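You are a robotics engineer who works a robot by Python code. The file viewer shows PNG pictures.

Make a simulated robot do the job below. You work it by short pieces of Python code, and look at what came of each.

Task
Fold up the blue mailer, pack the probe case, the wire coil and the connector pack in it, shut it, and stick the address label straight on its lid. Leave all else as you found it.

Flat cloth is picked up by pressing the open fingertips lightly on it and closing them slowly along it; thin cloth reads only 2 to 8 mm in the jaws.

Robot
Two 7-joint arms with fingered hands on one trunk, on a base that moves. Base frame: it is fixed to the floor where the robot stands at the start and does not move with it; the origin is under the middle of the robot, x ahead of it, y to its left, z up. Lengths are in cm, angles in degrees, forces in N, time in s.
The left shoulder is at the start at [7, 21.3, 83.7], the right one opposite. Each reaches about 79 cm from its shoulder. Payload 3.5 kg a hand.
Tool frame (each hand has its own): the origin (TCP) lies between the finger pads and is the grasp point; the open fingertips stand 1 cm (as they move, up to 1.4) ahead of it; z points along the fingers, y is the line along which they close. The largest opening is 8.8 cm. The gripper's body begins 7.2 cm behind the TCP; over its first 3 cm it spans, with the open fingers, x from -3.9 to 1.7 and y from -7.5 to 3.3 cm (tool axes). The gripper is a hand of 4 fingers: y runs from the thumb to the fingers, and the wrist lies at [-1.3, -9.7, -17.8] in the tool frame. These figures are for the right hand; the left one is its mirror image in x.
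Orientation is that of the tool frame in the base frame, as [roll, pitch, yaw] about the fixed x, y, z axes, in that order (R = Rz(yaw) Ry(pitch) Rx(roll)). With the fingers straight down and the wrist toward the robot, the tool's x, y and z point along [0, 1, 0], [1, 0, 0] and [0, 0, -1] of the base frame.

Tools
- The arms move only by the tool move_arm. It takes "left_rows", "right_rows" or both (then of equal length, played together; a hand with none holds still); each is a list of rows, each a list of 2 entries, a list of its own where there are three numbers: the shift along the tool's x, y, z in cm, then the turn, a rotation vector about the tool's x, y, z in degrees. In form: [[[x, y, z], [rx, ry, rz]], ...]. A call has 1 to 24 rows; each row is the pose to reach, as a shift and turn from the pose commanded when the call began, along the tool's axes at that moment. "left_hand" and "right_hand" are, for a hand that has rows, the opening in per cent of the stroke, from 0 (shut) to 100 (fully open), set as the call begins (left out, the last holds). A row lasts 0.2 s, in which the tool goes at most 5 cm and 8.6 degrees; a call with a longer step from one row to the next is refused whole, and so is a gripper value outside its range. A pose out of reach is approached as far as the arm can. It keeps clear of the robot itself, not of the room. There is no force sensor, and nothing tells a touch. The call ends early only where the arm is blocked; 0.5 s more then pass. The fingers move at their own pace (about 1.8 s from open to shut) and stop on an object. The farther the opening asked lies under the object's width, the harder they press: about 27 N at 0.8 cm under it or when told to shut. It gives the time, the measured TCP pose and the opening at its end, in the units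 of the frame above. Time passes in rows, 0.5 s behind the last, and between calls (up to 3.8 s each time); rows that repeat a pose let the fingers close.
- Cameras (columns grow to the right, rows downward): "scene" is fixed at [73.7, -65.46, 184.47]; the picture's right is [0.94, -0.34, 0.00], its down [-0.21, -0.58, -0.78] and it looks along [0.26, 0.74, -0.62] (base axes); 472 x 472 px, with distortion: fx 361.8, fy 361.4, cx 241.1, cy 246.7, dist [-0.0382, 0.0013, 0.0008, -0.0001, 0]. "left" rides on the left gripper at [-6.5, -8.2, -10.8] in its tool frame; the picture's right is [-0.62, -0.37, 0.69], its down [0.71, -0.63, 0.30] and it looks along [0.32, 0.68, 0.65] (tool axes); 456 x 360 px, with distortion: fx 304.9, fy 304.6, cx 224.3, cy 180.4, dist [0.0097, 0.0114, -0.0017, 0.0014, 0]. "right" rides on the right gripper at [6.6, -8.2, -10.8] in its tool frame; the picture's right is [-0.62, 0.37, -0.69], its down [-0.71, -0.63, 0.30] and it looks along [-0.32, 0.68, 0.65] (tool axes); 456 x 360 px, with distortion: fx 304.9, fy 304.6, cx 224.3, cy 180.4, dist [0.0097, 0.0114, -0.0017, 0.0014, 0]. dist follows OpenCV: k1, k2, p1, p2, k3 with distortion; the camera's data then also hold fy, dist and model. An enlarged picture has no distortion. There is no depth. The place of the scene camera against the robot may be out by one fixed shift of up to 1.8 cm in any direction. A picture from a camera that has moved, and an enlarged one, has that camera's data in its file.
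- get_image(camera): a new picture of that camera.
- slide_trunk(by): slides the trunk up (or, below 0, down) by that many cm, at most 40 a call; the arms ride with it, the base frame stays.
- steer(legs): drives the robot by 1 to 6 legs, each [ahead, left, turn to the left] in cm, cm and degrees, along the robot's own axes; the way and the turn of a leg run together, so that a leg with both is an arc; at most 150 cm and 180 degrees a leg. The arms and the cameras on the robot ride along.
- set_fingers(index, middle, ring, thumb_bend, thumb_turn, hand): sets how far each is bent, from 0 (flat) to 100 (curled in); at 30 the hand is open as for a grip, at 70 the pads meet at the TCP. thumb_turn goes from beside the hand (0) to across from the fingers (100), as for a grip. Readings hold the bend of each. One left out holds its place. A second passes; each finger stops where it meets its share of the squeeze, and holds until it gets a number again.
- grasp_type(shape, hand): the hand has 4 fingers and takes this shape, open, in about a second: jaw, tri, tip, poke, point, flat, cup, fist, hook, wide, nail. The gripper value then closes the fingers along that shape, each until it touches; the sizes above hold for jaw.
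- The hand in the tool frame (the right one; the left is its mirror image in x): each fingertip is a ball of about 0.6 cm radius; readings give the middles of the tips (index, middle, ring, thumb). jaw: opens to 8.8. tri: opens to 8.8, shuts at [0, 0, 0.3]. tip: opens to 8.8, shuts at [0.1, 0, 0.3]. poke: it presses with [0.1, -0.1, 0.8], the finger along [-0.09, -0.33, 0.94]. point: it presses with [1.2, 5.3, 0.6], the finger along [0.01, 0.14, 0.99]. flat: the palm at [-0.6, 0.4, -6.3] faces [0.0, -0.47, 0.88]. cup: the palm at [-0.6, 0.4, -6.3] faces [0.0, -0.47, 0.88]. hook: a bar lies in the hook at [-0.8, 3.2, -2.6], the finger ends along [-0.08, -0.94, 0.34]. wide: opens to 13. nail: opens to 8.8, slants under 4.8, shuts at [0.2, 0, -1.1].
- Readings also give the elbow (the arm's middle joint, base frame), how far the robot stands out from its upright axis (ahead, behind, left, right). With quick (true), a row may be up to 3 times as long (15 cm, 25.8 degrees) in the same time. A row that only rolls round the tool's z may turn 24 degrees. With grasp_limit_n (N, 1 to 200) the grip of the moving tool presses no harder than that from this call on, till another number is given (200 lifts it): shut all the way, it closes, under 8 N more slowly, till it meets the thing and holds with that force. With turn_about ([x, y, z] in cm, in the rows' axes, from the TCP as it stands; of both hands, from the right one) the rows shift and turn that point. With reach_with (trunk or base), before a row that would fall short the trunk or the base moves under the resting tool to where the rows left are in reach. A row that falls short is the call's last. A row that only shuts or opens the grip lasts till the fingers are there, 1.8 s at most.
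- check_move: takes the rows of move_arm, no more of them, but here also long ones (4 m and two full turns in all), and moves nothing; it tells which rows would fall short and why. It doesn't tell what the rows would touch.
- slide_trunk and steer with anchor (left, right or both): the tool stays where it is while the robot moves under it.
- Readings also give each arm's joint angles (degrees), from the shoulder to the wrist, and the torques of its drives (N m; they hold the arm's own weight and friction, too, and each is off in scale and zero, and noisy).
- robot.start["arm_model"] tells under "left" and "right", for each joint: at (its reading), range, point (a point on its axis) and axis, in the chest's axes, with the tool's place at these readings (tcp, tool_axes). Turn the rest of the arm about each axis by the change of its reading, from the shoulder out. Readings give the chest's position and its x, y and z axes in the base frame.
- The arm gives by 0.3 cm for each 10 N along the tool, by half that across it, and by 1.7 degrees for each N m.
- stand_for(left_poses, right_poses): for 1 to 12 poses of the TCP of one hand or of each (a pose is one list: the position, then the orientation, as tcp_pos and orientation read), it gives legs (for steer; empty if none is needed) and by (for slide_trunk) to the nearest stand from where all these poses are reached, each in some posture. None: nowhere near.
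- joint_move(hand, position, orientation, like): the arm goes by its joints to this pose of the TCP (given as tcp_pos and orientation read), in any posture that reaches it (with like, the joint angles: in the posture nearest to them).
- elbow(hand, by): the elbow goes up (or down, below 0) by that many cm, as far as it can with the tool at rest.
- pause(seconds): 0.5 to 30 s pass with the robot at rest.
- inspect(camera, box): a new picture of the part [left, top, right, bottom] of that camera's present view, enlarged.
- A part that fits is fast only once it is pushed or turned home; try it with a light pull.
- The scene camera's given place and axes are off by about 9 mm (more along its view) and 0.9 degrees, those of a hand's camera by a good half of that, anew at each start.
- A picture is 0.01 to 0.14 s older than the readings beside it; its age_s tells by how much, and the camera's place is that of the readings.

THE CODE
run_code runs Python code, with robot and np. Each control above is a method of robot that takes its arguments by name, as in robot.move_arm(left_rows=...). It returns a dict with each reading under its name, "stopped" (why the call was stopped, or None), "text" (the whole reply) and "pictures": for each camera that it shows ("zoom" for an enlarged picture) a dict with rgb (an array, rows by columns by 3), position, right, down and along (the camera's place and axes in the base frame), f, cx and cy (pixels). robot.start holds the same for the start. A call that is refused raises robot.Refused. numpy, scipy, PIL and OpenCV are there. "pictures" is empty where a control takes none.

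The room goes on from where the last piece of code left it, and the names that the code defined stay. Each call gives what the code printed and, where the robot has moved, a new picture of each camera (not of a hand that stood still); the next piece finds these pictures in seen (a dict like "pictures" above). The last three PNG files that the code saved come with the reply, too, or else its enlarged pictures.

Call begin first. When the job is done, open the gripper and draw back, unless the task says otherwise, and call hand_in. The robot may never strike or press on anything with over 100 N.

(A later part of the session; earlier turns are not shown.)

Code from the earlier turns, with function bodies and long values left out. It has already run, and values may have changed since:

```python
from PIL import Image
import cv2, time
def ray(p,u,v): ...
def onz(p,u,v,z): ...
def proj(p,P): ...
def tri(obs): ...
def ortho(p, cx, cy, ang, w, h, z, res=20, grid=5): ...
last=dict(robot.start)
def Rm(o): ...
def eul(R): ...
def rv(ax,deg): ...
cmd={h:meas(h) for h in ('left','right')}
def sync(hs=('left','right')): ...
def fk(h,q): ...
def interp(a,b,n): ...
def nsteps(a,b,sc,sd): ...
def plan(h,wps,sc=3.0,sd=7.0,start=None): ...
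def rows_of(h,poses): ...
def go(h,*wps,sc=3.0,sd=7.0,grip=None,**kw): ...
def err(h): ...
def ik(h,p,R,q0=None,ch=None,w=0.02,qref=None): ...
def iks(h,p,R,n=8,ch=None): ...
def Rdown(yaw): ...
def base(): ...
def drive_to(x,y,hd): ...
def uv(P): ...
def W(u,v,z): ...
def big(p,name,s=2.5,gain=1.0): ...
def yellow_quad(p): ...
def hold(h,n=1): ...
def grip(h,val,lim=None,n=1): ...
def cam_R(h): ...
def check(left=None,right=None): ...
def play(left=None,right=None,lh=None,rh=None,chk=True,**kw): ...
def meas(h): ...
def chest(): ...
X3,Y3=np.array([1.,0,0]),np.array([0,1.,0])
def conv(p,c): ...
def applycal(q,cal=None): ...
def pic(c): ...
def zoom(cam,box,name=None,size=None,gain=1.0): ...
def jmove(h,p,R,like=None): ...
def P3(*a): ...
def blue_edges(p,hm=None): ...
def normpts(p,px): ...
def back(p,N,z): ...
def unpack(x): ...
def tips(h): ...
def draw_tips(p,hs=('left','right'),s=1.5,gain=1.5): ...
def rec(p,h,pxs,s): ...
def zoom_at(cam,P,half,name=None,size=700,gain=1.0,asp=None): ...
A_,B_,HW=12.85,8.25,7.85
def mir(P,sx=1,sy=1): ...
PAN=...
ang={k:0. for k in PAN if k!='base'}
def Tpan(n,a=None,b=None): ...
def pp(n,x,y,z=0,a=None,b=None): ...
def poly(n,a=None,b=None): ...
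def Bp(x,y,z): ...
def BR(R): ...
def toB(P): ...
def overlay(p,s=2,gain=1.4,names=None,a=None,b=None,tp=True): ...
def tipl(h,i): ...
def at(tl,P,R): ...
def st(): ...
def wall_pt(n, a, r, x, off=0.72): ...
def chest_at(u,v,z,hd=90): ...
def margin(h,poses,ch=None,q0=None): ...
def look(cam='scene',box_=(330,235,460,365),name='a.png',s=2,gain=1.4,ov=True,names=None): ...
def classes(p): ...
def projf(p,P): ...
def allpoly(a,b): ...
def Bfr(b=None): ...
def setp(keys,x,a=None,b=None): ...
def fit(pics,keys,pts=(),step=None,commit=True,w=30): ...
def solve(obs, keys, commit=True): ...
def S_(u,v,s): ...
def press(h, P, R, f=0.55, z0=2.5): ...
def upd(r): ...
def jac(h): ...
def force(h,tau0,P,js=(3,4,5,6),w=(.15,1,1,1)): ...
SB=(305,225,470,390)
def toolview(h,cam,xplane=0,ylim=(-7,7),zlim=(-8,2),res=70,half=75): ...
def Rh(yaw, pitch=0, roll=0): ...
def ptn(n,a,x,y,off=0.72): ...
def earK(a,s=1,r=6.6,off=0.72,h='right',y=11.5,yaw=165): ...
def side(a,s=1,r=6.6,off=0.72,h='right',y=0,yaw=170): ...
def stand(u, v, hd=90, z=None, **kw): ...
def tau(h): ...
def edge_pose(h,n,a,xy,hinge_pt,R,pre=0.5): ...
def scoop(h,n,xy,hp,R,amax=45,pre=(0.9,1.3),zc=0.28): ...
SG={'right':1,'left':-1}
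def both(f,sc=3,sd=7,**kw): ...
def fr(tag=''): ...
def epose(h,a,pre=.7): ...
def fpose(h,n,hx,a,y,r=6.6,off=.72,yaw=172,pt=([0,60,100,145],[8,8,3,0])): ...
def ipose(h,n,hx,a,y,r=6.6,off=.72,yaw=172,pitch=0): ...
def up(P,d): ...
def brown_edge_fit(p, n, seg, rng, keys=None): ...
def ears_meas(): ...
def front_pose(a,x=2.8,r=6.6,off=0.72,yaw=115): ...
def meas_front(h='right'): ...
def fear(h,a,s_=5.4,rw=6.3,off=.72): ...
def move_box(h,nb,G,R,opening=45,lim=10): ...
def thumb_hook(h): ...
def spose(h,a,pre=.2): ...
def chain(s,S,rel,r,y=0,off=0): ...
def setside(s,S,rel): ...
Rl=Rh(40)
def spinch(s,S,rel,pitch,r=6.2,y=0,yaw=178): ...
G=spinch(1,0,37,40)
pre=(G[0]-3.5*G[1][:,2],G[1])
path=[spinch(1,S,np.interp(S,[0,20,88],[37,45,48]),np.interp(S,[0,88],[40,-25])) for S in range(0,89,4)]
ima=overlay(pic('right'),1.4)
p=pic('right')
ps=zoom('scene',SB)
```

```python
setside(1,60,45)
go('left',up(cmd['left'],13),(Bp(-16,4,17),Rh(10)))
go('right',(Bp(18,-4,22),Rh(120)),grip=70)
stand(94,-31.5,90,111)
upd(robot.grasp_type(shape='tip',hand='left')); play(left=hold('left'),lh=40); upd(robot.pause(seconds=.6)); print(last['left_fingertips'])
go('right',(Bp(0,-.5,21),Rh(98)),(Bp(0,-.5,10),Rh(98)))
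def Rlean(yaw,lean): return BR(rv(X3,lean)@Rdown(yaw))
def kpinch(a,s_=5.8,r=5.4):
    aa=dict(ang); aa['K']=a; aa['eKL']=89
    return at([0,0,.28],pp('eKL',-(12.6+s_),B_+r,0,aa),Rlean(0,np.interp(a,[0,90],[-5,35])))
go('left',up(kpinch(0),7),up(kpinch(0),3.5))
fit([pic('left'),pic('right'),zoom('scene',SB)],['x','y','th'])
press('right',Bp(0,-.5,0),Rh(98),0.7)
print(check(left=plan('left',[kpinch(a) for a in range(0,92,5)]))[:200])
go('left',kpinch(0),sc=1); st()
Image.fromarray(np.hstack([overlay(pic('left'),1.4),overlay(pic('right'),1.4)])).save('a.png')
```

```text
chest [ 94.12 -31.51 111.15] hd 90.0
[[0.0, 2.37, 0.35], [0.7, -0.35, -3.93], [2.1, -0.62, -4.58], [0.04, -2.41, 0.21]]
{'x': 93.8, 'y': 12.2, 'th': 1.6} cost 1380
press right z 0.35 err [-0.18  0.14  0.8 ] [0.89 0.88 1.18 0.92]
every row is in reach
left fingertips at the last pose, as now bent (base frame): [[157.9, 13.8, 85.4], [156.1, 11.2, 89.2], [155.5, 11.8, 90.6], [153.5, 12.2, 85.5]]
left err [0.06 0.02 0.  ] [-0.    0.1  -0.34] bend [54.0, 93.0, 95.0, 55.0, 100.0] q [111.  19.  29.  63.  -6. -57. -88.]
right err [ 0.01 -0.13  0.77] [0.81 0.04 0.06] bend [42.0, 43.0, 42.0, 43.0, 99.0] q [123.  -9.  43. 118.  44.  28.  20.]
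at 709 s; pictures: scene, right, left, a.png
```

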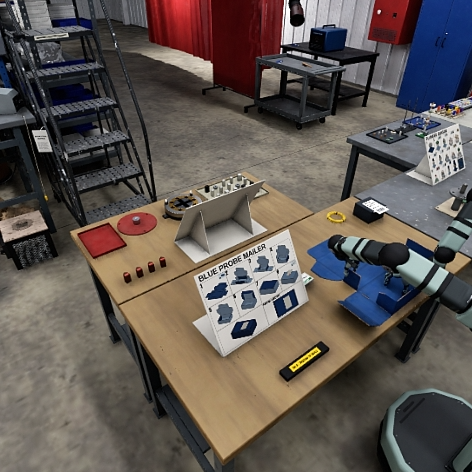

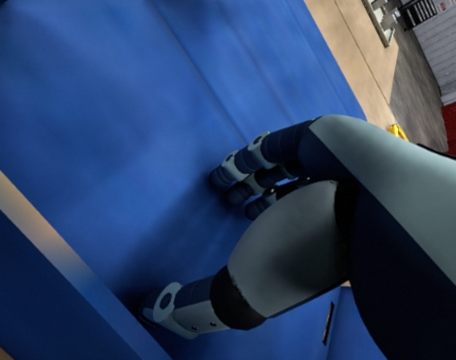

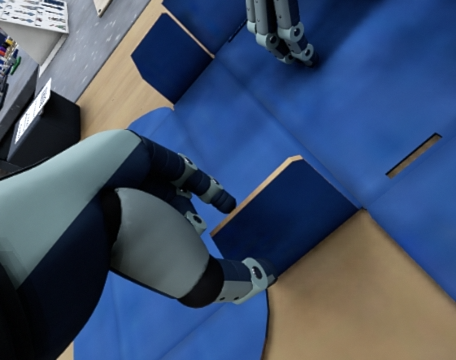

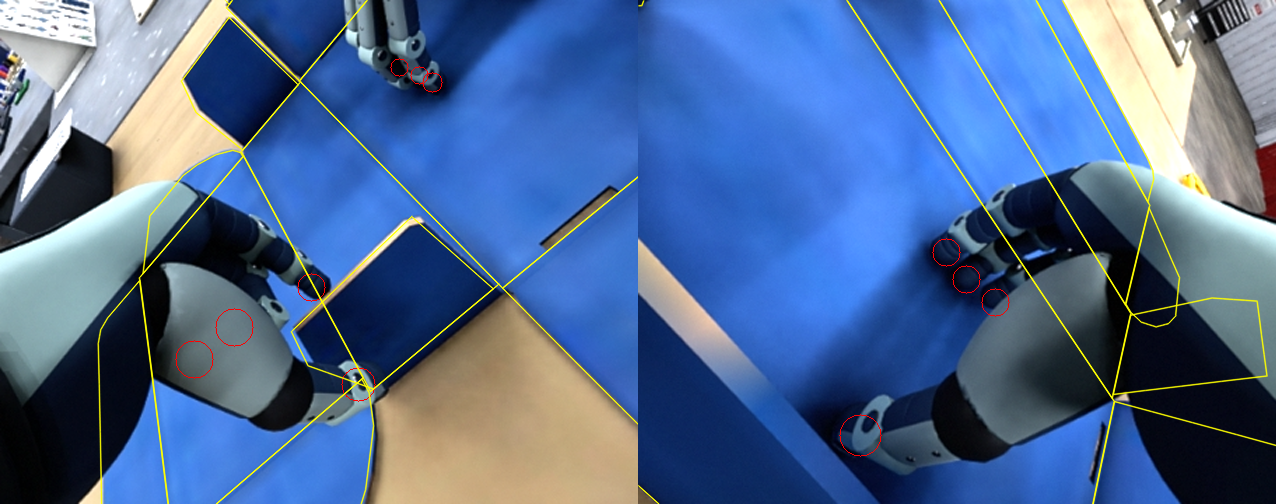

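```python
grip('left',0,20,n=7); T0={h:tau(h) for h in SG}; print(last['left_fingertips'])
go('left',*[kpinch(a) for a in range(3,22,3)],sc=.5); print(force('left',T0['left'],tips('left')[0])[0]); st()
go('left',*[kpinch(a) for a in range(24,46,3)],sc=.5); print(force('left',T0['left'],tips('left')[0])[0]); st()
ang['K']=45; SB=(305,205,470,370); ps=zoom('scene',SB); pl=pic('left'); fit([ps,pl],['x','y','th','K','lid'])
Image.fromarray(np.hstack([overlay(ps,1.53)[:720],overlay(pl,2)])).save('a.png')
```

```text
left width 0.01 bend [70.0, 100.0, 100.0, 70.0, 100.0]
[[-0.09, 0.37, 0.34], [0.75, -0.22, -4.9], [2.06, -0.51, -5.41], [-0.03, -0.57, 0.19]]
[-1.56  4.09 -0.82]
left err [-0.08  0.17 -0.2 ] [0.07 0.   0.16] bend [70.0, 100.0, 100.0, 70.0, 100.0] q [122.  23.  24.  84.  -6. -39. -93.]
right err [-0.27  0.16  0.64] [0.56 0.3  0.26] bend [44.0, 42.0, 42.0, 43.0, 99.0] q [123.  -9.  43. 118.  44.  28.  19.]
[-6.02  2.13  7.43]
left err [ 0.02  0.14 -0.07] [ 0.5   0.11 -0.01] bend [70.0, 100.0, 100.0, 70.0, 100.0] q [ 131.   29.   22.  104.   -4.  -20. -102.]
right err [-0.27  0.14  0.64] [0.66 0.32 0.36] bend [45.0, 42.0, 42.0, 43.0, 99.0] q [123.  -9.  43. 118.  44.  28.  19.]
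{'x': 93.7, 'y': 12.1, 'th': 2.7, 'K': 42.9, 'lid': 1.4} cost 4555
at 716 s; pictures: scene, left, a.png
```

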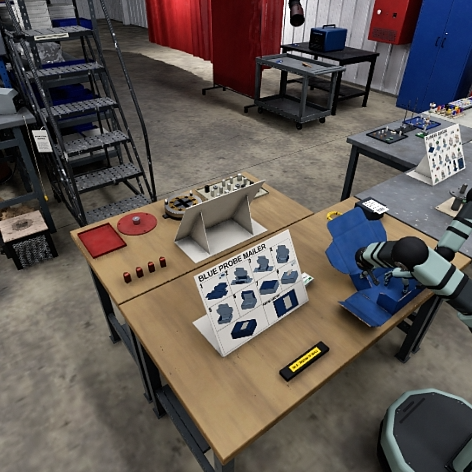

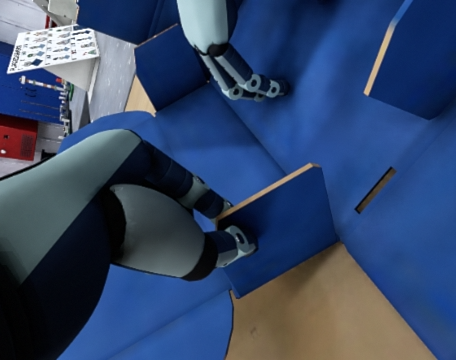

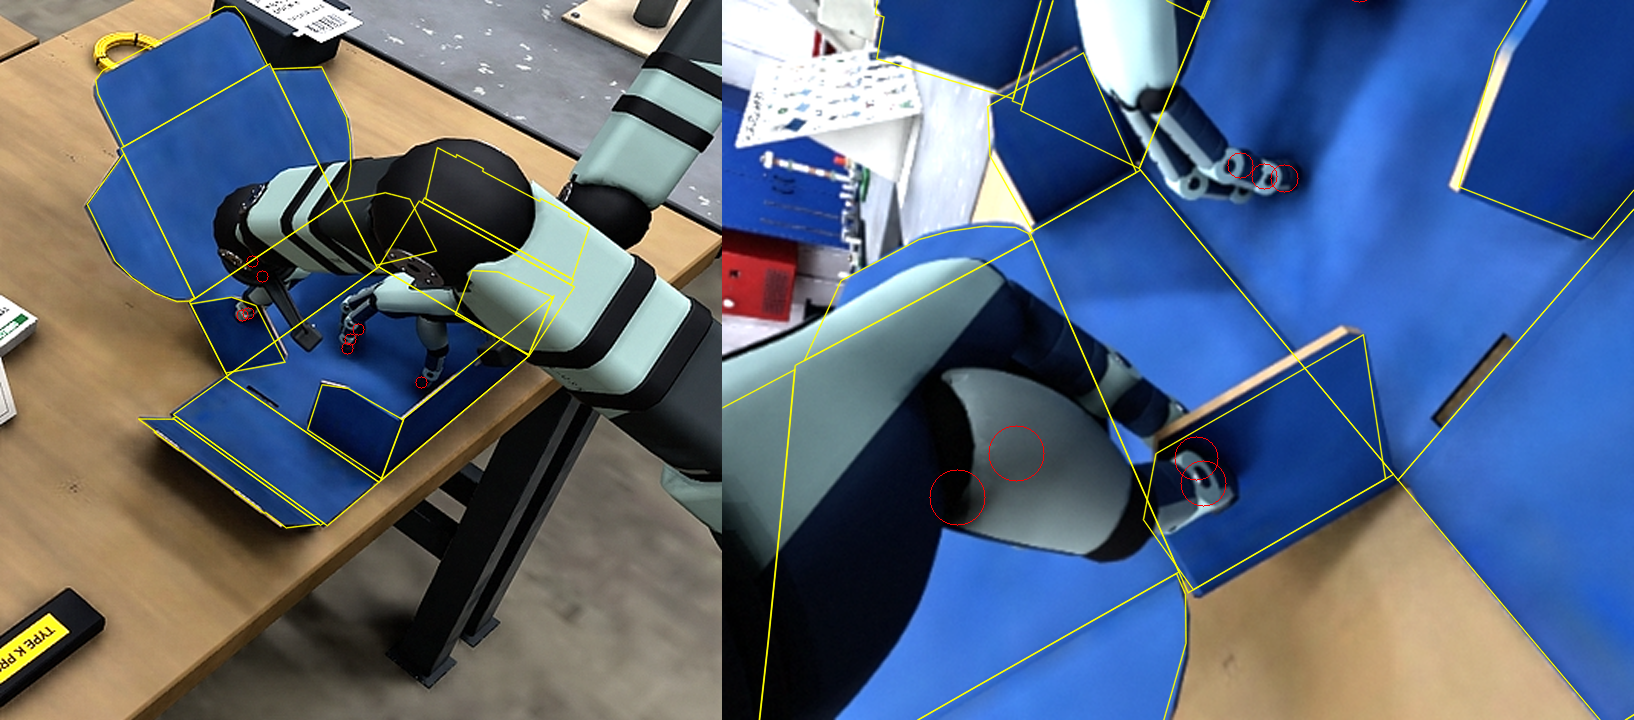

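```python
def in_panel(n,P): R,t=Tpan(n); return (np.array(P)-t)@R
Pm=tips('left')[[0,3]].mean(0); k_=in_panel('K',Pm); print(k_); s_,r_=k_[2],k_[1]-B_
def kp(a,x=-12.7):
    aa=dict(ang); aa['K']=a
    return at([0,-.1,.28],pp('K',x,B_+r_,s_,aa),Rlean(0,np.interp(a,[0,90],[-5,35])))
go('left',*[kp(a) for a in range(46,80,3)],sc=.5); st()
ang['K']=79; ang['lid']=0; ps=zoom('scene',SB); pl=pic('left'); fit([ps,pl],['x','y','th','K'])
Image.fromarray(np.hstack([overlay(ps,1.53)[:720],overlay(pl,2)])).save('a.png')
```

```text
[-12.51  13.64   5.71]
left err [0.14 0.16 0.01] [ 0.59 -0.06  0.29] bend [70.0, 100.0, 100.0, 71.0, 100.0] q [ 134.   34.   16.  124.   -9.    8. -117.]
right err [-0.28  0.15  0.64] [0.66 0.32 0.26] bend [45.0, 42.0, 42.0, 43.0, 99.0] q [123.  -9.  43. 118.  44.  28.  19.]
{'x': 93.8, 'y': 12.0, 'th': 2.3, 'K': 78.4} cost 2433
at 719 s; pictures: scene, left, a.png
```

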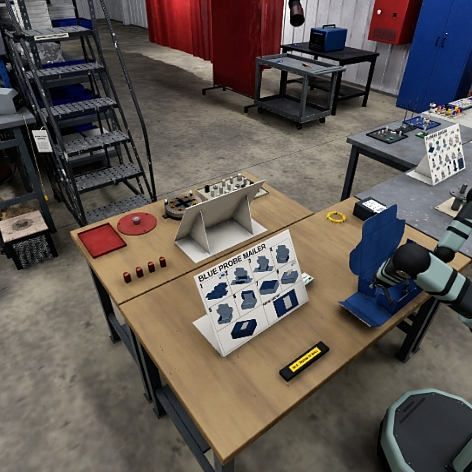

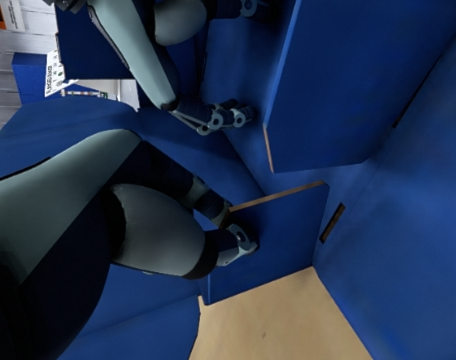

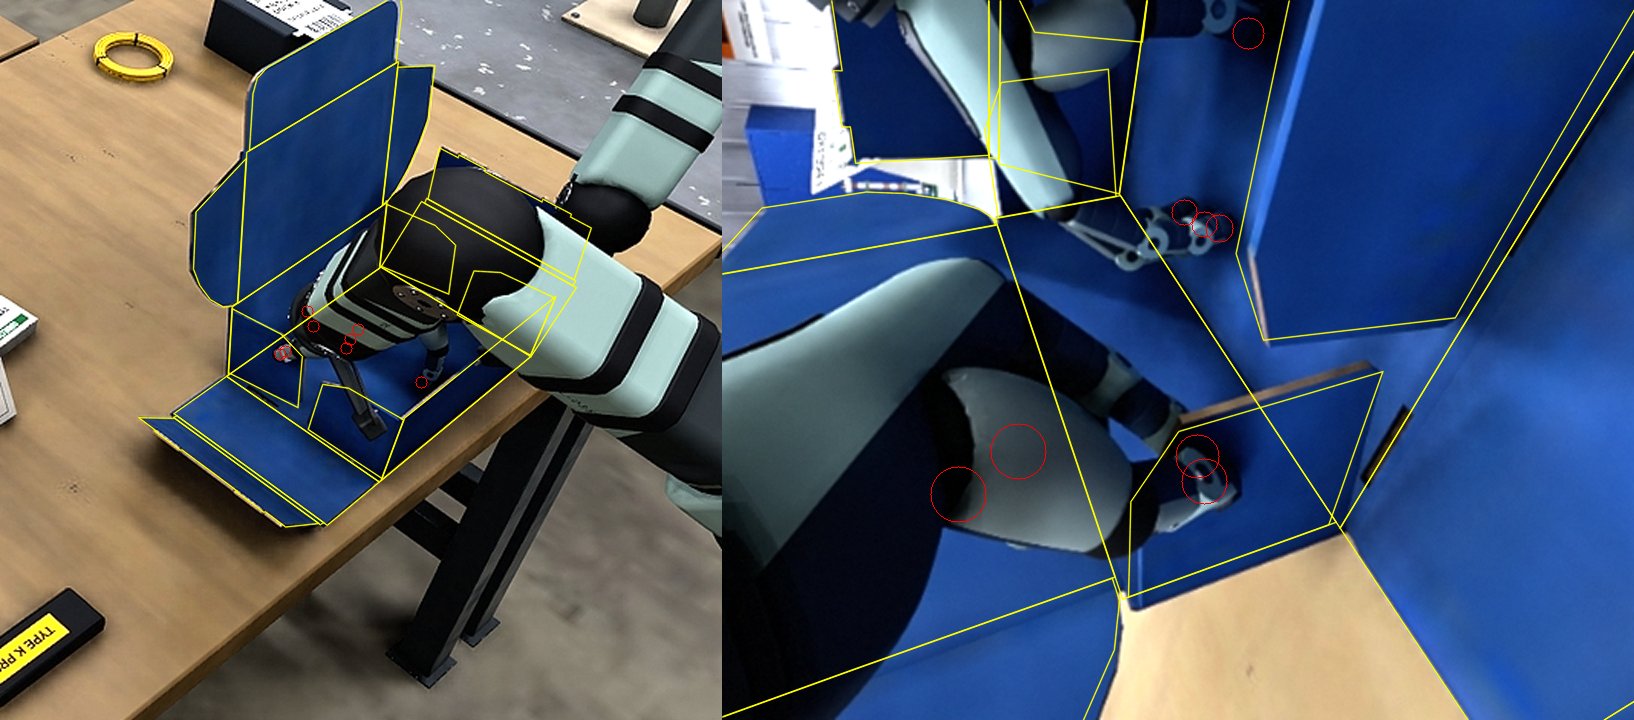

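```python
go('left',*[kp(a,-12.8) for a in (82,85,88)],sc=.4); T0={h:tau(h) for h in SG}
for a in (90,92,94):
    go('left',kp(min(a,92),-12.8) if a<=92 else up(kp(92,-12.8),-.2),sc=.3); print(a,force('left',T0['left'],tips('left')[0])[0],err('left')[0])
ang['K']=91; ps=zoom('scene',SB); fit([ps,pic('left')],['x','y','th','K'])
go('right',up(cmd['right'],1.5),(Bp(0,-2,10),None),(Bp(2,-4,21),None),(Bp(22,-8,21),Rh(140,10)),sc=2.5)
ps=zoom('scene',SB); pr_=pic('right'); fit([ps,pr_],['x','y','th','K','SR','IR'])
Image.fromarray(np.hstack([overlay(ps,1.53)[:720],overlay(pr_,2)])).save('a.png')
```

```text
90 [ 1.35  0.59 -1.7 ] [0.04 0.34 0.3 ]
92 [ 1.09  0.22 -1.79] [0.08 0.26 0.16]
94 [ 2.22  0.76 -0.22] [0.22 0.16 0.18]
{'x': 93.9, 'y': 12.3, 'th': 2.9, 'K': 92.5} cost 528
{'x': 93.8, 'y': 12.5, 'th': 3.5, 'K': 93.2, 'SR': 64.3, 'IR': 20.6} cost 991
at 727 s; pictures: scene, right, left, a.png
```

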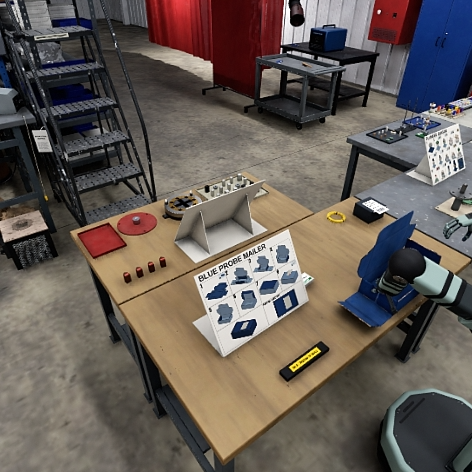

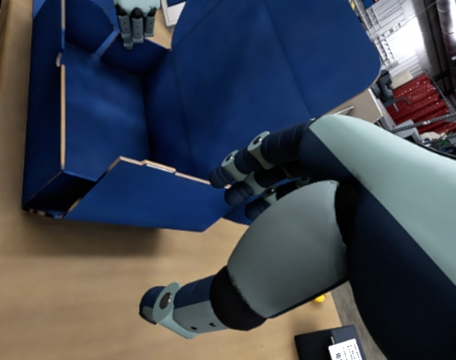

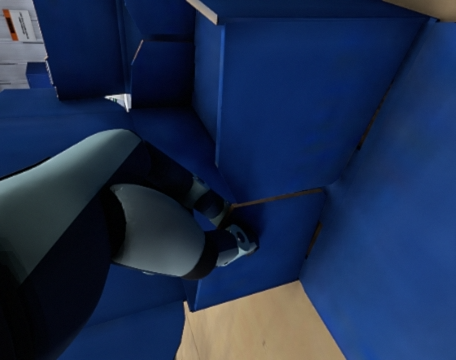

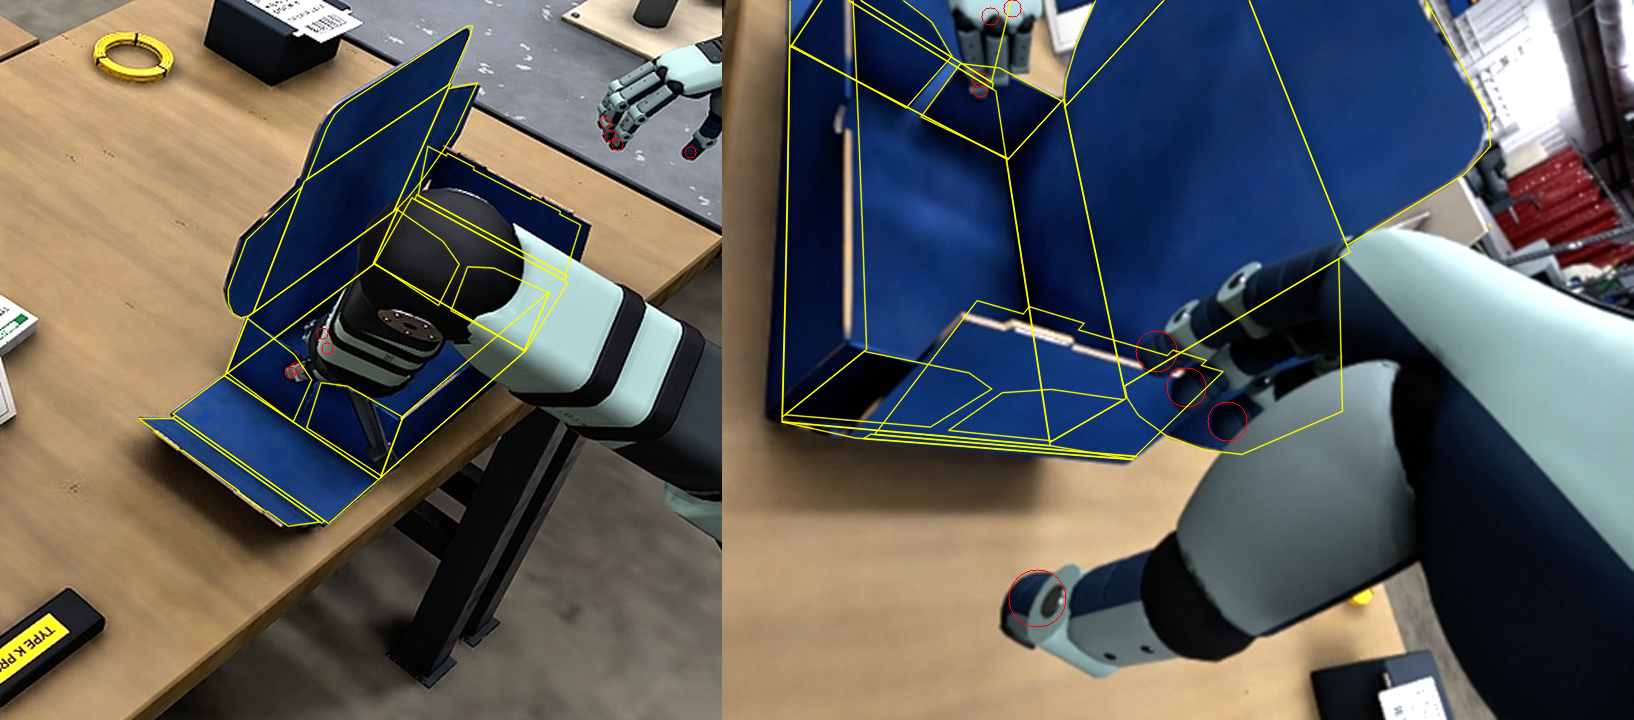

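```python
go('left',up(cmd['left'],-.2),sc=.3); print(force('left',T0['left'],tips('left')[0])[0],err('left')[0])
obs=[(pr_,'base',(12.7,-8.35),S_(768-722,416,2)),(pr_,'F',(12.6,-16.1),S_(847-722,340,2)),(pr_,'F',(-1,-16.1),S_(840-722,116,2)),(ps,'SL',(-20.7,-8.25),S_(325,526,1.53)),(ps,'SL',(-20.7,8.25),S_(171,414,1.53)),
 (pr_,'IR',(29,-7.7),S_(964-722,315,2)),(pr_,'SR',(20.7,-8.25),S_(828-722,435,2)),(pr_,'SR',(20.7,8.25),S_(1131-722,462,2)),(ps,'IR',(29,7.7),S_(432,153,1.53))]
solve(obs,['x','y','th','SR','IR','F'])
zl=zoom('left',[0,0,230,180]); Image.fromarray(np.hstack([draw_tips(zl,(),1.7,2.0),overlay(zl,1.7,2.0)])).save('a.png')
```

```text
[ 1.81 -1.53  2.16] [0.29 0.16 0.36]
{'x': 93.9, 'y': 12.1, 'th': 2.6, 'SR': 62.4, 'IR': 19.3, 'F': 90.2} res [-1.  -0.7  0.4  1.4  3.1 -7.6  1.7 -1.3  1.8 -0.7 -0.4 -2.8  4.2  2.4 -2.5  1.5  3.4 -4.8]
at 727 s; pictures: scene, a.png
```

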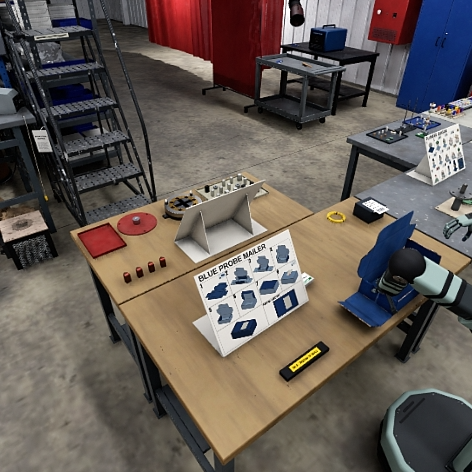

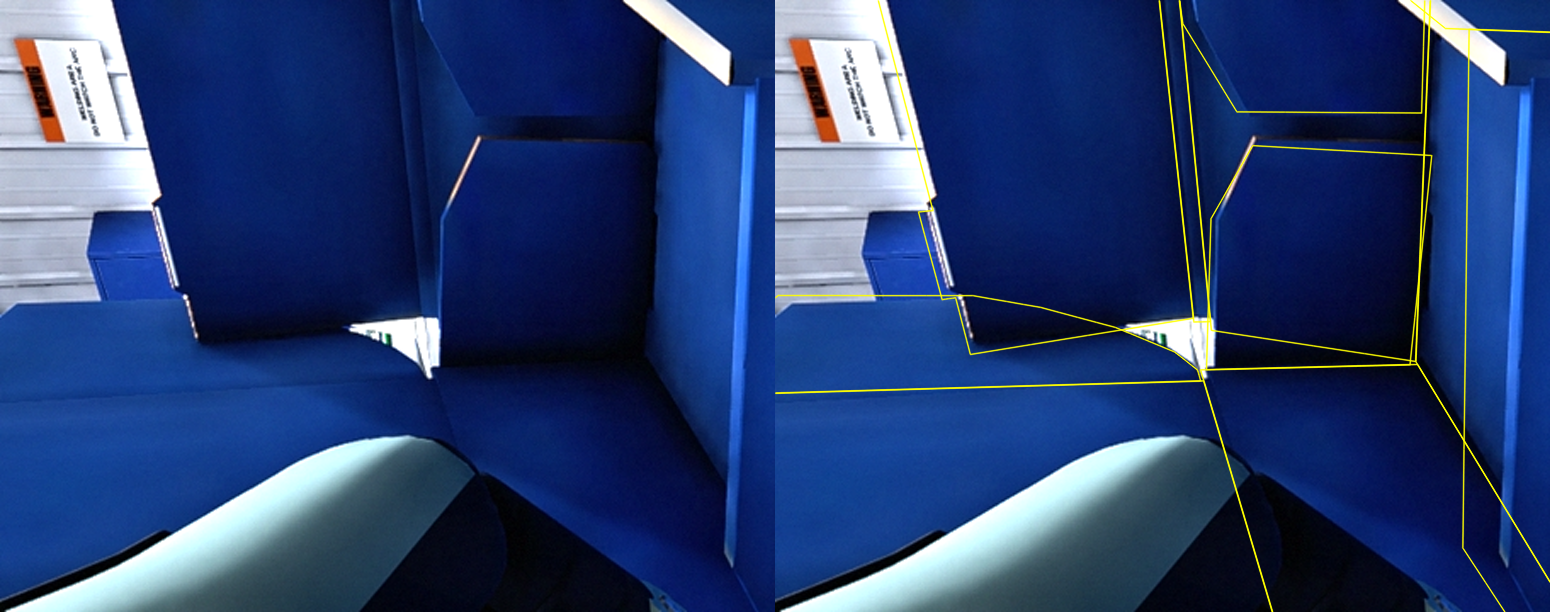

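```python
def outer_pt(s,S,r,y,off=.72):
    k='SR' if s>0 else 'SL'; return ptn(k,S,s*(A_+r),y,off)
def roll_pose(s,S,rel,pitch,rf=5.3,y=-0.7,dist=None):
    Fp=toB(chain(s,S,rel,rf,y,.72)); d=P3(s*np.cos(np.radians(pitch)),0,-np.sin(np.radians(pitch)))
    if dist is None:
        a,b=toB(outer_pt(s,S,0,y)),toB(outer_pt(s,S,7,y)); n=np.cross(b-a,Y3); dist=((a-Fp)@n)/(d@n)
    R=Rh(90+90*s,pitch); return at([0,0,.27],Bp(*(Fp+d*dist/2)),R),(dist-1.2)/8.8*100,Fp,Fp+d*dist
for S,rel,pt in [(85,70,48),(89,90,30),(90,105,20),(90,120,10),(90,135,3),(90,150,0),(90,160,0),(90,170,0),(90,180,0)]: print(S,rel,roll_pose(1,S,rel,pt)[1:])
P1=[roll_pose(1,S,rel,48,rf=5.0,dist=7.8)[0] for S,rel in [(56,32),(62,40),(70,47),(78,55),(82,63),(85,70)]]
print(check(right=plan('right',[up(P1[0],4)]+P1+[roll_pose(1,90,rel,pt)[0] for rel,pt in [(90,30),(120,10),(150,0),(180,0)]],3,10))[:200])
go('right',(P1[0][0]+[3,0,5],P1[0][1]),P1[0],grip=75,sc=2); T0={h:tau(h) for h in SG}
go('right',*P1[1:],sc=.8); st(); setside(1,85,70)
def roll_look(s=1):
    h,o=('right','left') if s>0 else ('left','right')
    zl=zoom(o,[0,0,230,180] if o=='left' else [226,0,456,180]); Image.fromarray(np.hstack([overlay(zl,1.5,2.0,names=[n for n in PAN if n[-1]==('R' if s>0 else 'L')]),overlay(pic(h),1.5)])).save('a.png')
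roll_look()
```

```text
85 70 (np.float64(76.45594544784298), array([ 8.74, -0.7 , 11.23]), array([14.04, -0.7 ,  5.34]))
89 90 (np.float64(70.0917674705869), array([ 7.28, -0.7 ,  9.09]), array([13.66, -0.7 ,  5.41]))
90 105 (np.float64(64.98906388209646), array([ 7.07, -0.7 ,  7.54]), array([13.57, -0.7 ,  5.17]))
90 120 (np.float64(57.784473478526465), array([ 7.38, -0.7 ,  6.12]), array([13.57, -0.7 ,  5.03]))
90 135 (np.float64(49.30342204166495), array([ 8.04, -0.7 ,  4.84]), array([13.57, -0.7 ,  4.55]))
90 150 (np.float64(38.33061121020714), array([ 9.  , -0.7 ,  3.78]), array([13.57, -0.7 ,  3.78]))
90 160 (np.float64(29.547387481809462), array([ 9.77, -0.7 ,  3.22]), array([13.57, -0.7 ,  3.22]))
90 170 (np.float64(19.853565257483698), array([10.62, -0.7 ,  2.81]), array([13.57, -0.7 ,  2.81]))
90 180 (np.float64(9.545454545454799), array([11.53, -0.7 ,  2.55]), array([13.57, -0.7 ,  2.55]))
every row is in reach
right fingertips at the last pose, as now bent (base frame): [[177.3, 16.7, 82.6], [176.8, 18.0, 82.5], [176.3, 19.5, 82.9], [184.1, 19.7, 82.7]]
left err [0.18 0.28 0.31] [ 0.41 -0.15  0.26] bend [70.0, 100.0, 100.0, 70.0, 100.0] q [ 130.   36.   15.  129.  -14.   16. -127.]
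right err [ 0.11 -0.14  0.11] [ 0.08  0.5  -0.  ] bend [40.0, 39.0, 40.0, 41.0, 99.0] q [  89.   57.   55.   95.  -23.  -55. -104.]
at 734 s; pictures: scene, right, a.png
```

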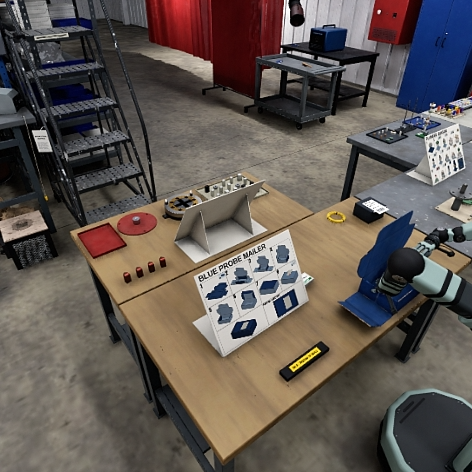

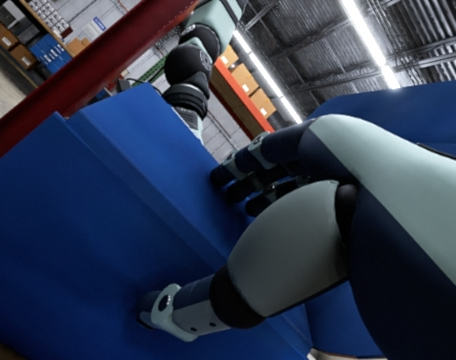

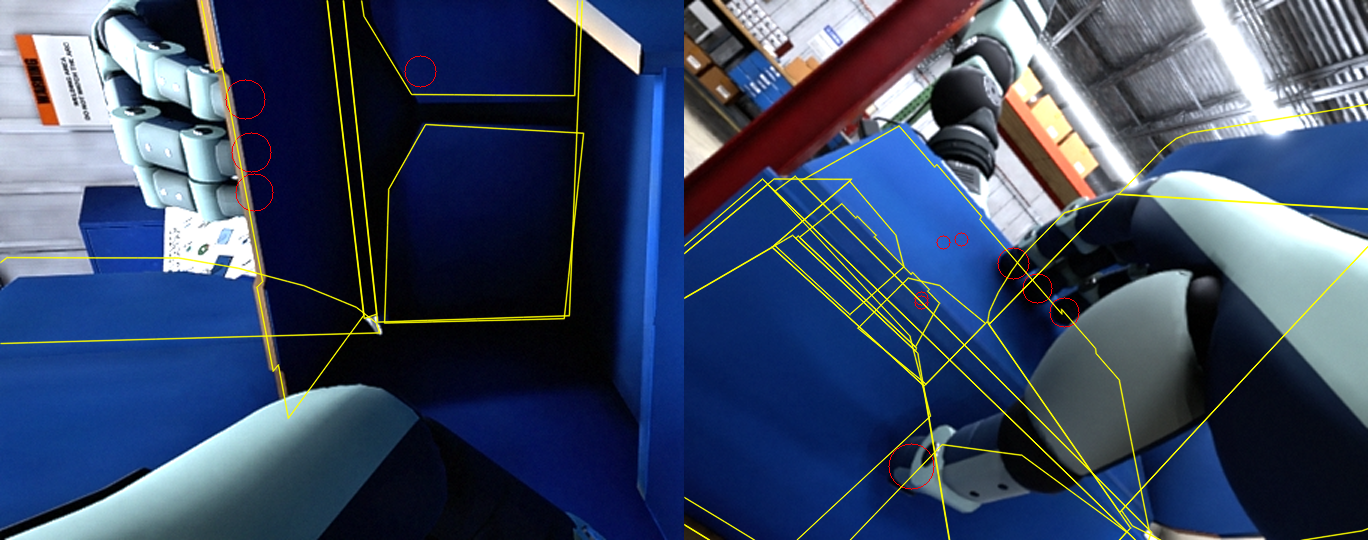

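```python
def roll_to(h,steps,**kw):
    s=SG[h]
    for S,rel,pt in steps:
        P,g,_,_=roll_pose(s,S,rel,pt); go(h,P,sc=.6,sd=4,grip=float(np.clip(g,0,100)),**kw); setside(s,S,rel)
        print(S,rel,'w',last[h+'_gripper_width'],'want',round(g*.088,2),'err',err(h)[0],'tips',np.round(toB(tips(h))[[1,3]][:,[0,2]],1).tolist())
roll_to('right',[(88,80,39),(90,90,30),(91,105,20),(91,120,10)],grasp_limit_n=20)
roll_look()
```

```text
88 80 w 6.55 want 6.56 err [-0.1   0.05  0.11] tips [[7.6, 10.2], [13.7, 5.3]]
90 90 w 5.71 want 6.24 err [ 0.19  0.01 -0.06] tips [[7.4, 8.8], [13.7, 5.2]]
91 105 w 5.93 want 5.76 err [-0.07 -0.01  0.04] tips [[6.9, 7.4], [13.4, 5.0]]
91 120 w 4.81 want 5.11 err [-0.04 -0.04  0.14] tips [[7.5, 6.0], [13.5, 5.1]]
at 739 s; pictures: scene, right, a.png
```

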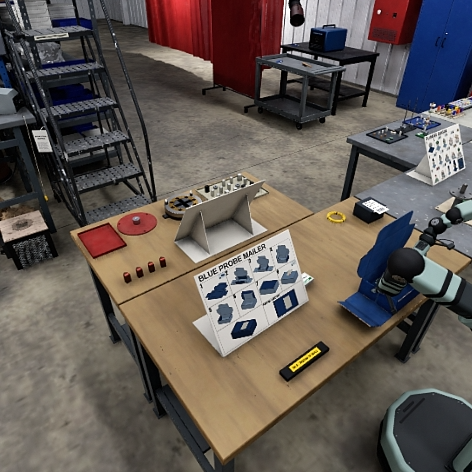

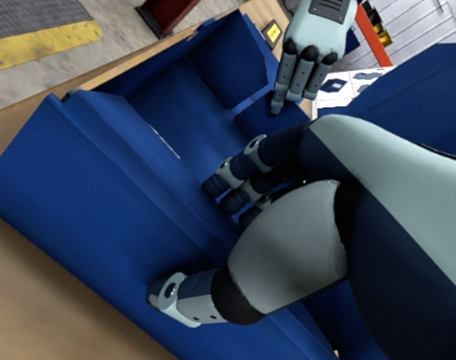

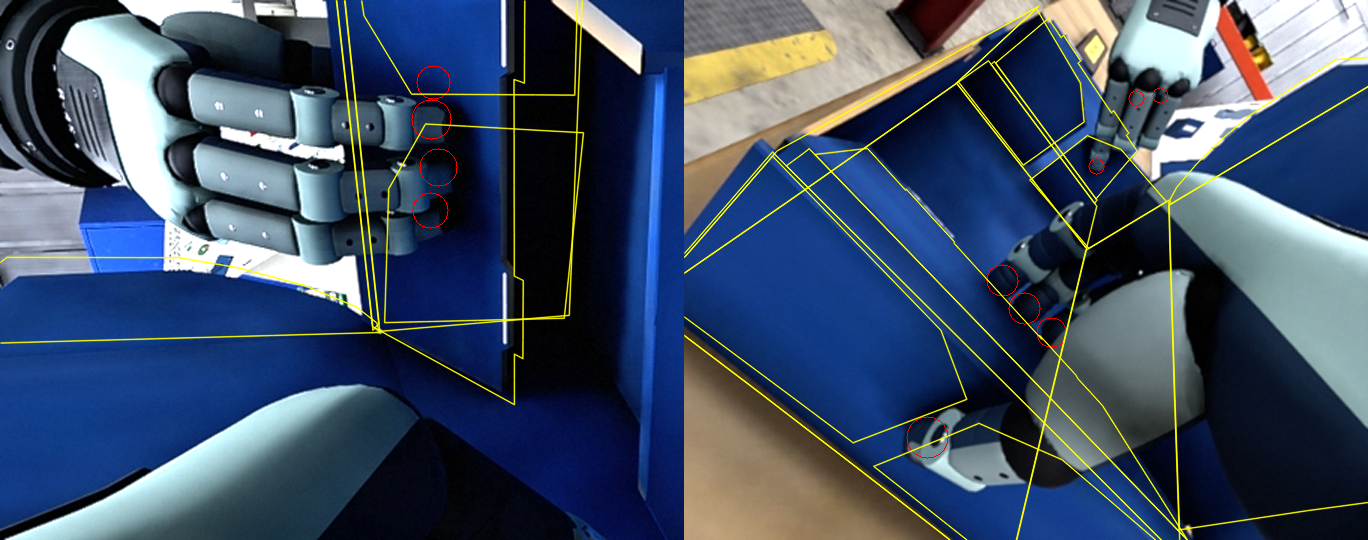

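```python
roll_to('right',[(91,135,3),(90.5,148,0),(90,160,0)])
zl=zoom('left',[110,0,250,130]); Image.fromarray(np.hstack([draw_tips(zl,(),1.6,2.5),overlay(zl,1.6,2.5,names=['IR','base'])])).save('a.png')
```

```text
91 135 w 3.65 want 4.34 err [0.1  0.17 0.13] tips [[8.5, 5.0], [13.3, 4.8]]
90.5 148 w 3.62 want 3.52 err [-0.11  0.06  0.1 ] tips [[8.7, 3.9], [13.6, 4.1]]
90 160 w 3.02 want 2.6 err [-0.03  0.04 -0.03] tips [[9.6, 3.2], [13.4, 3.4]]
at 741 s; pictures: scene, right, a.png
```

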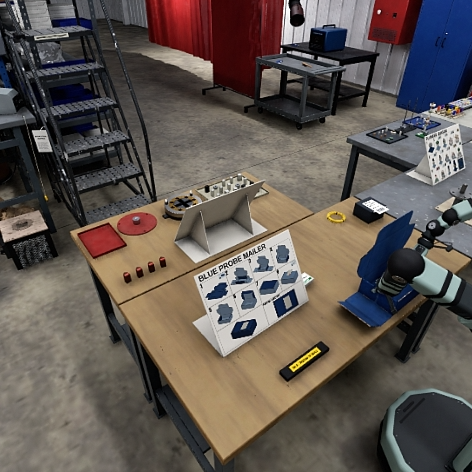

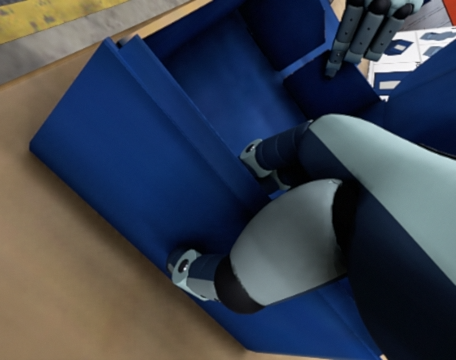

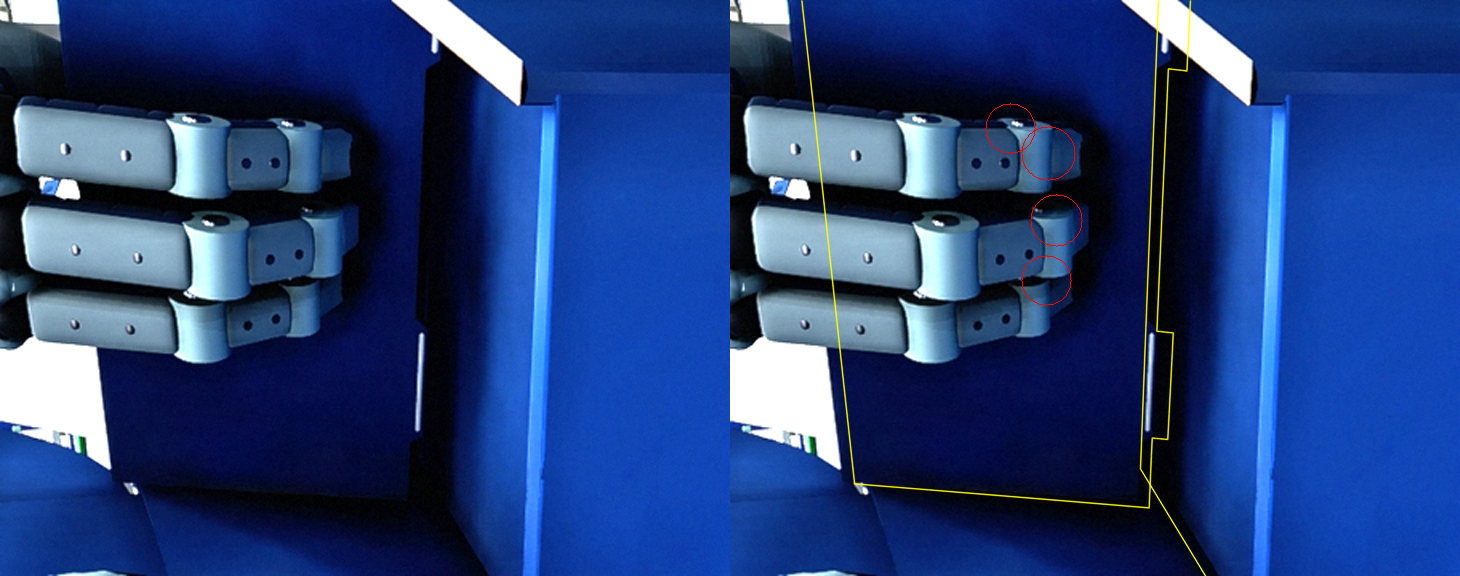

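```python
roll_to('right',[(90,170,0)])
P,g,_,_=roll_pose(1,90,180,0); go('right',P,sc=.3,grip=8); upd(robot.pause(seconds=1)); print(last['right_gripper_width'],toB(tips('right')))
grip('right',0,27,n=6); print(toB(tips('right'))); setside(1,90,180)
zl=zoom('left',[110,0,250,130]); Image.fromarray(np.hstack([draw_tips(zl,(),1.6,3.),overlay(zl,1.6,3.,names=['IR','base'])])).save('a.png')
```

```text
90 170 w 2.17 want 1.75 err [-0.1  -0.01  0.17] tips [[10.5, 3.0], [13.1, 3.1]]
1.48 [[11.22 -1.16  2.8 ]
 [11.02  0.32  2.85]
 [11.05  1.7   3.14]
 [13.24 -0.76  3.  ]]
right width 1.35 bend [67.0, 66.0, 66.0, 65.0, 100.0]
[[11.35 -1.14  2.76]
 [11.35  0.05  2.76]
 [11.26  1.47  3.09]
 [13.13 -0.77  3.01]]
at 746 s; pictures: scene, right, a.png
```

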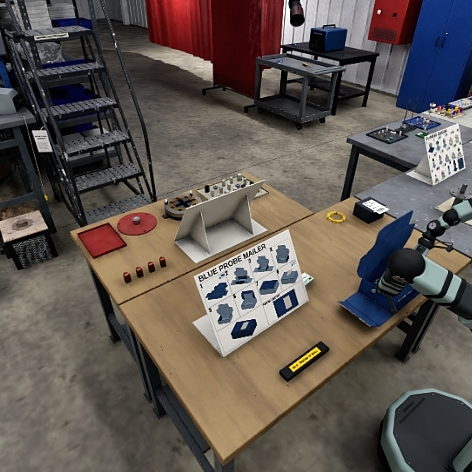

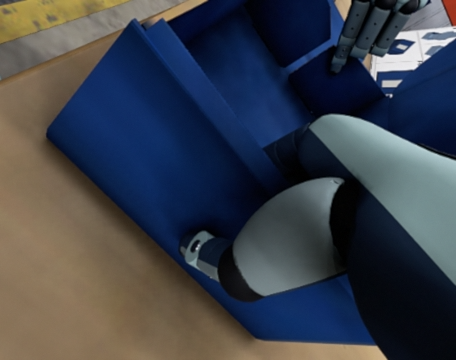

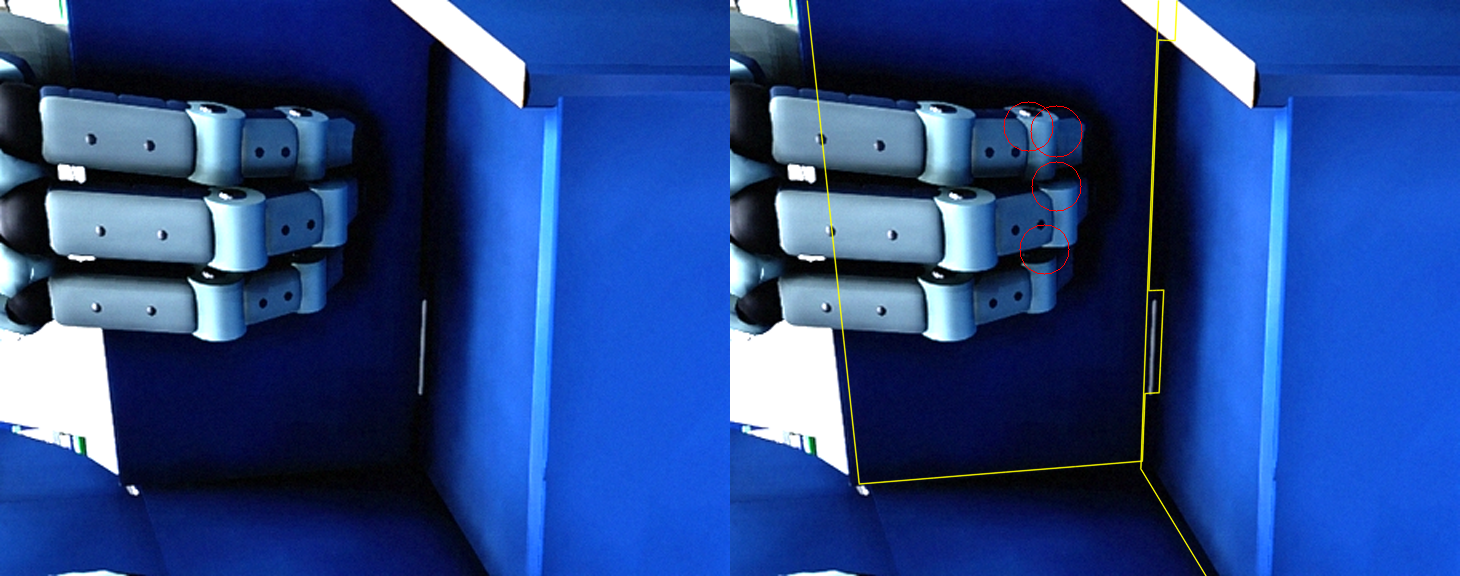

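```python
za=zoom('left',[195,50,270,110])
grip('right',35,27,n=5)
zb=zoom('left',[195,50,270,110]); zl=zoom('left',[110,0,250,130])
Image.fromarray(np.hstack([draw_tips(za,(),1.2,3.5),draw_tips(zb,(),1.2,3.5),draw_tips(zl,(),1.2,3.)])).save('a.png')
```

```text
right width 3.01 bend [56.0, 56.0, 56.0, 56.0, 100.0]
at 749 s; pictures: scene, right, a.png
```

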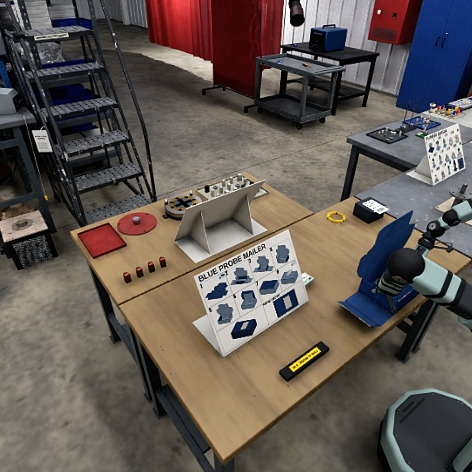

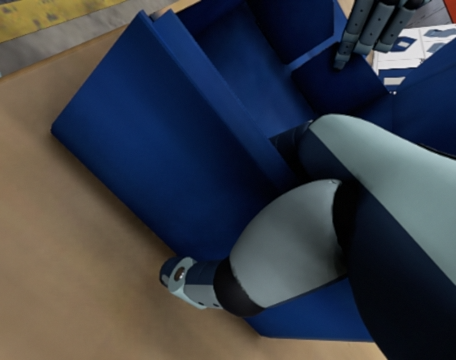

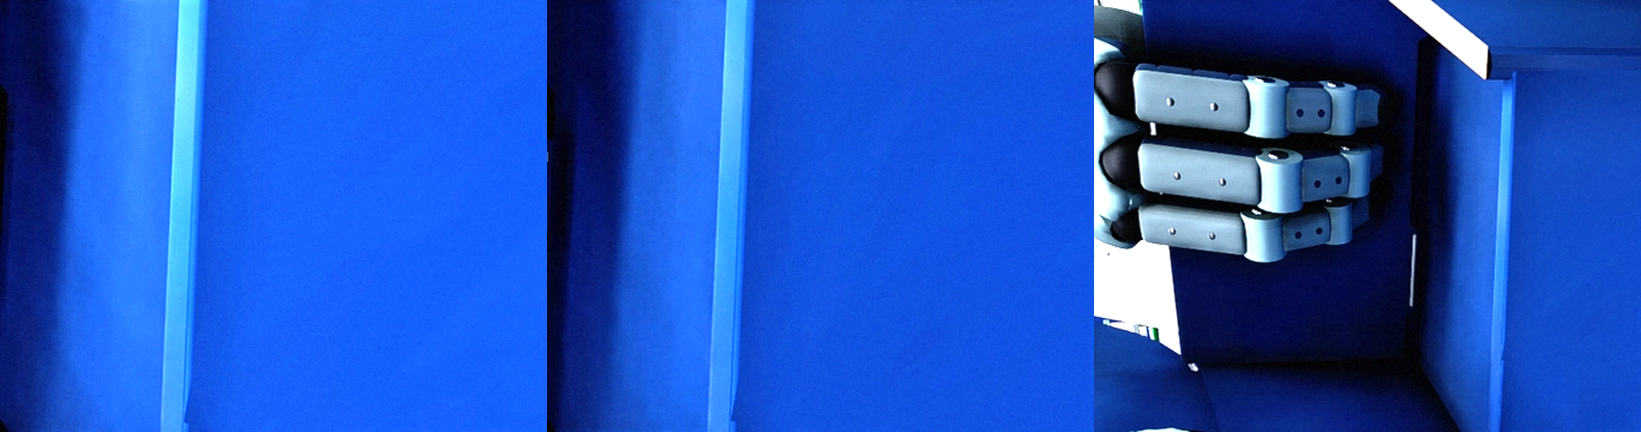

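```python
TB=[170,55,220,105]
za=zoom('left',TB)
P,g,_,_=roll_pose(1,90,180,0); P=(P[0]+Bfr()[0]@[-.25,0.2,-.55],P[1]); go('right',P,sc=.3)
grip('right',0,200,n=10); print(toB(tips('right')),err('right'),last['right_fingertips'])
zb=zoom('left',TB)
def enh(p,s=1.6,g=0.5): return cv2.resize((255*(p['rgb']/255.)**g).astype(np.uint8),None,fx=s,fy=s,interpolation=cv2.INTER_CUBIC)
Image.fromarray(np.hstack([enh(za),enh(zb)])).save('a.png')
Image.fromarray(enh(zoom('right',[40,0,220,140]),2,.6)).save('b.png')
```

```text
right width 1.43 bend [64.0, 64.0, 64.0, 68.0, 100.0]
[[11.07 -1.12  1.76]
 [11.07  0.27  1.8 ]
 [11.11  1.63  2.06]
 [12.82 -0.7   1.97]] (array([ 0.17, -0.12, -0.23]), array([ 0.01, -0.3 , -0.  ])) [[0.49, 1.4, 0.27], [-0.9, 1.4, 0.23], [-2.26, 1.36, -0.03], [0.07, -0.35, 0.07]]
at 754 s; pictures: scene, right, a.png, b.png
```

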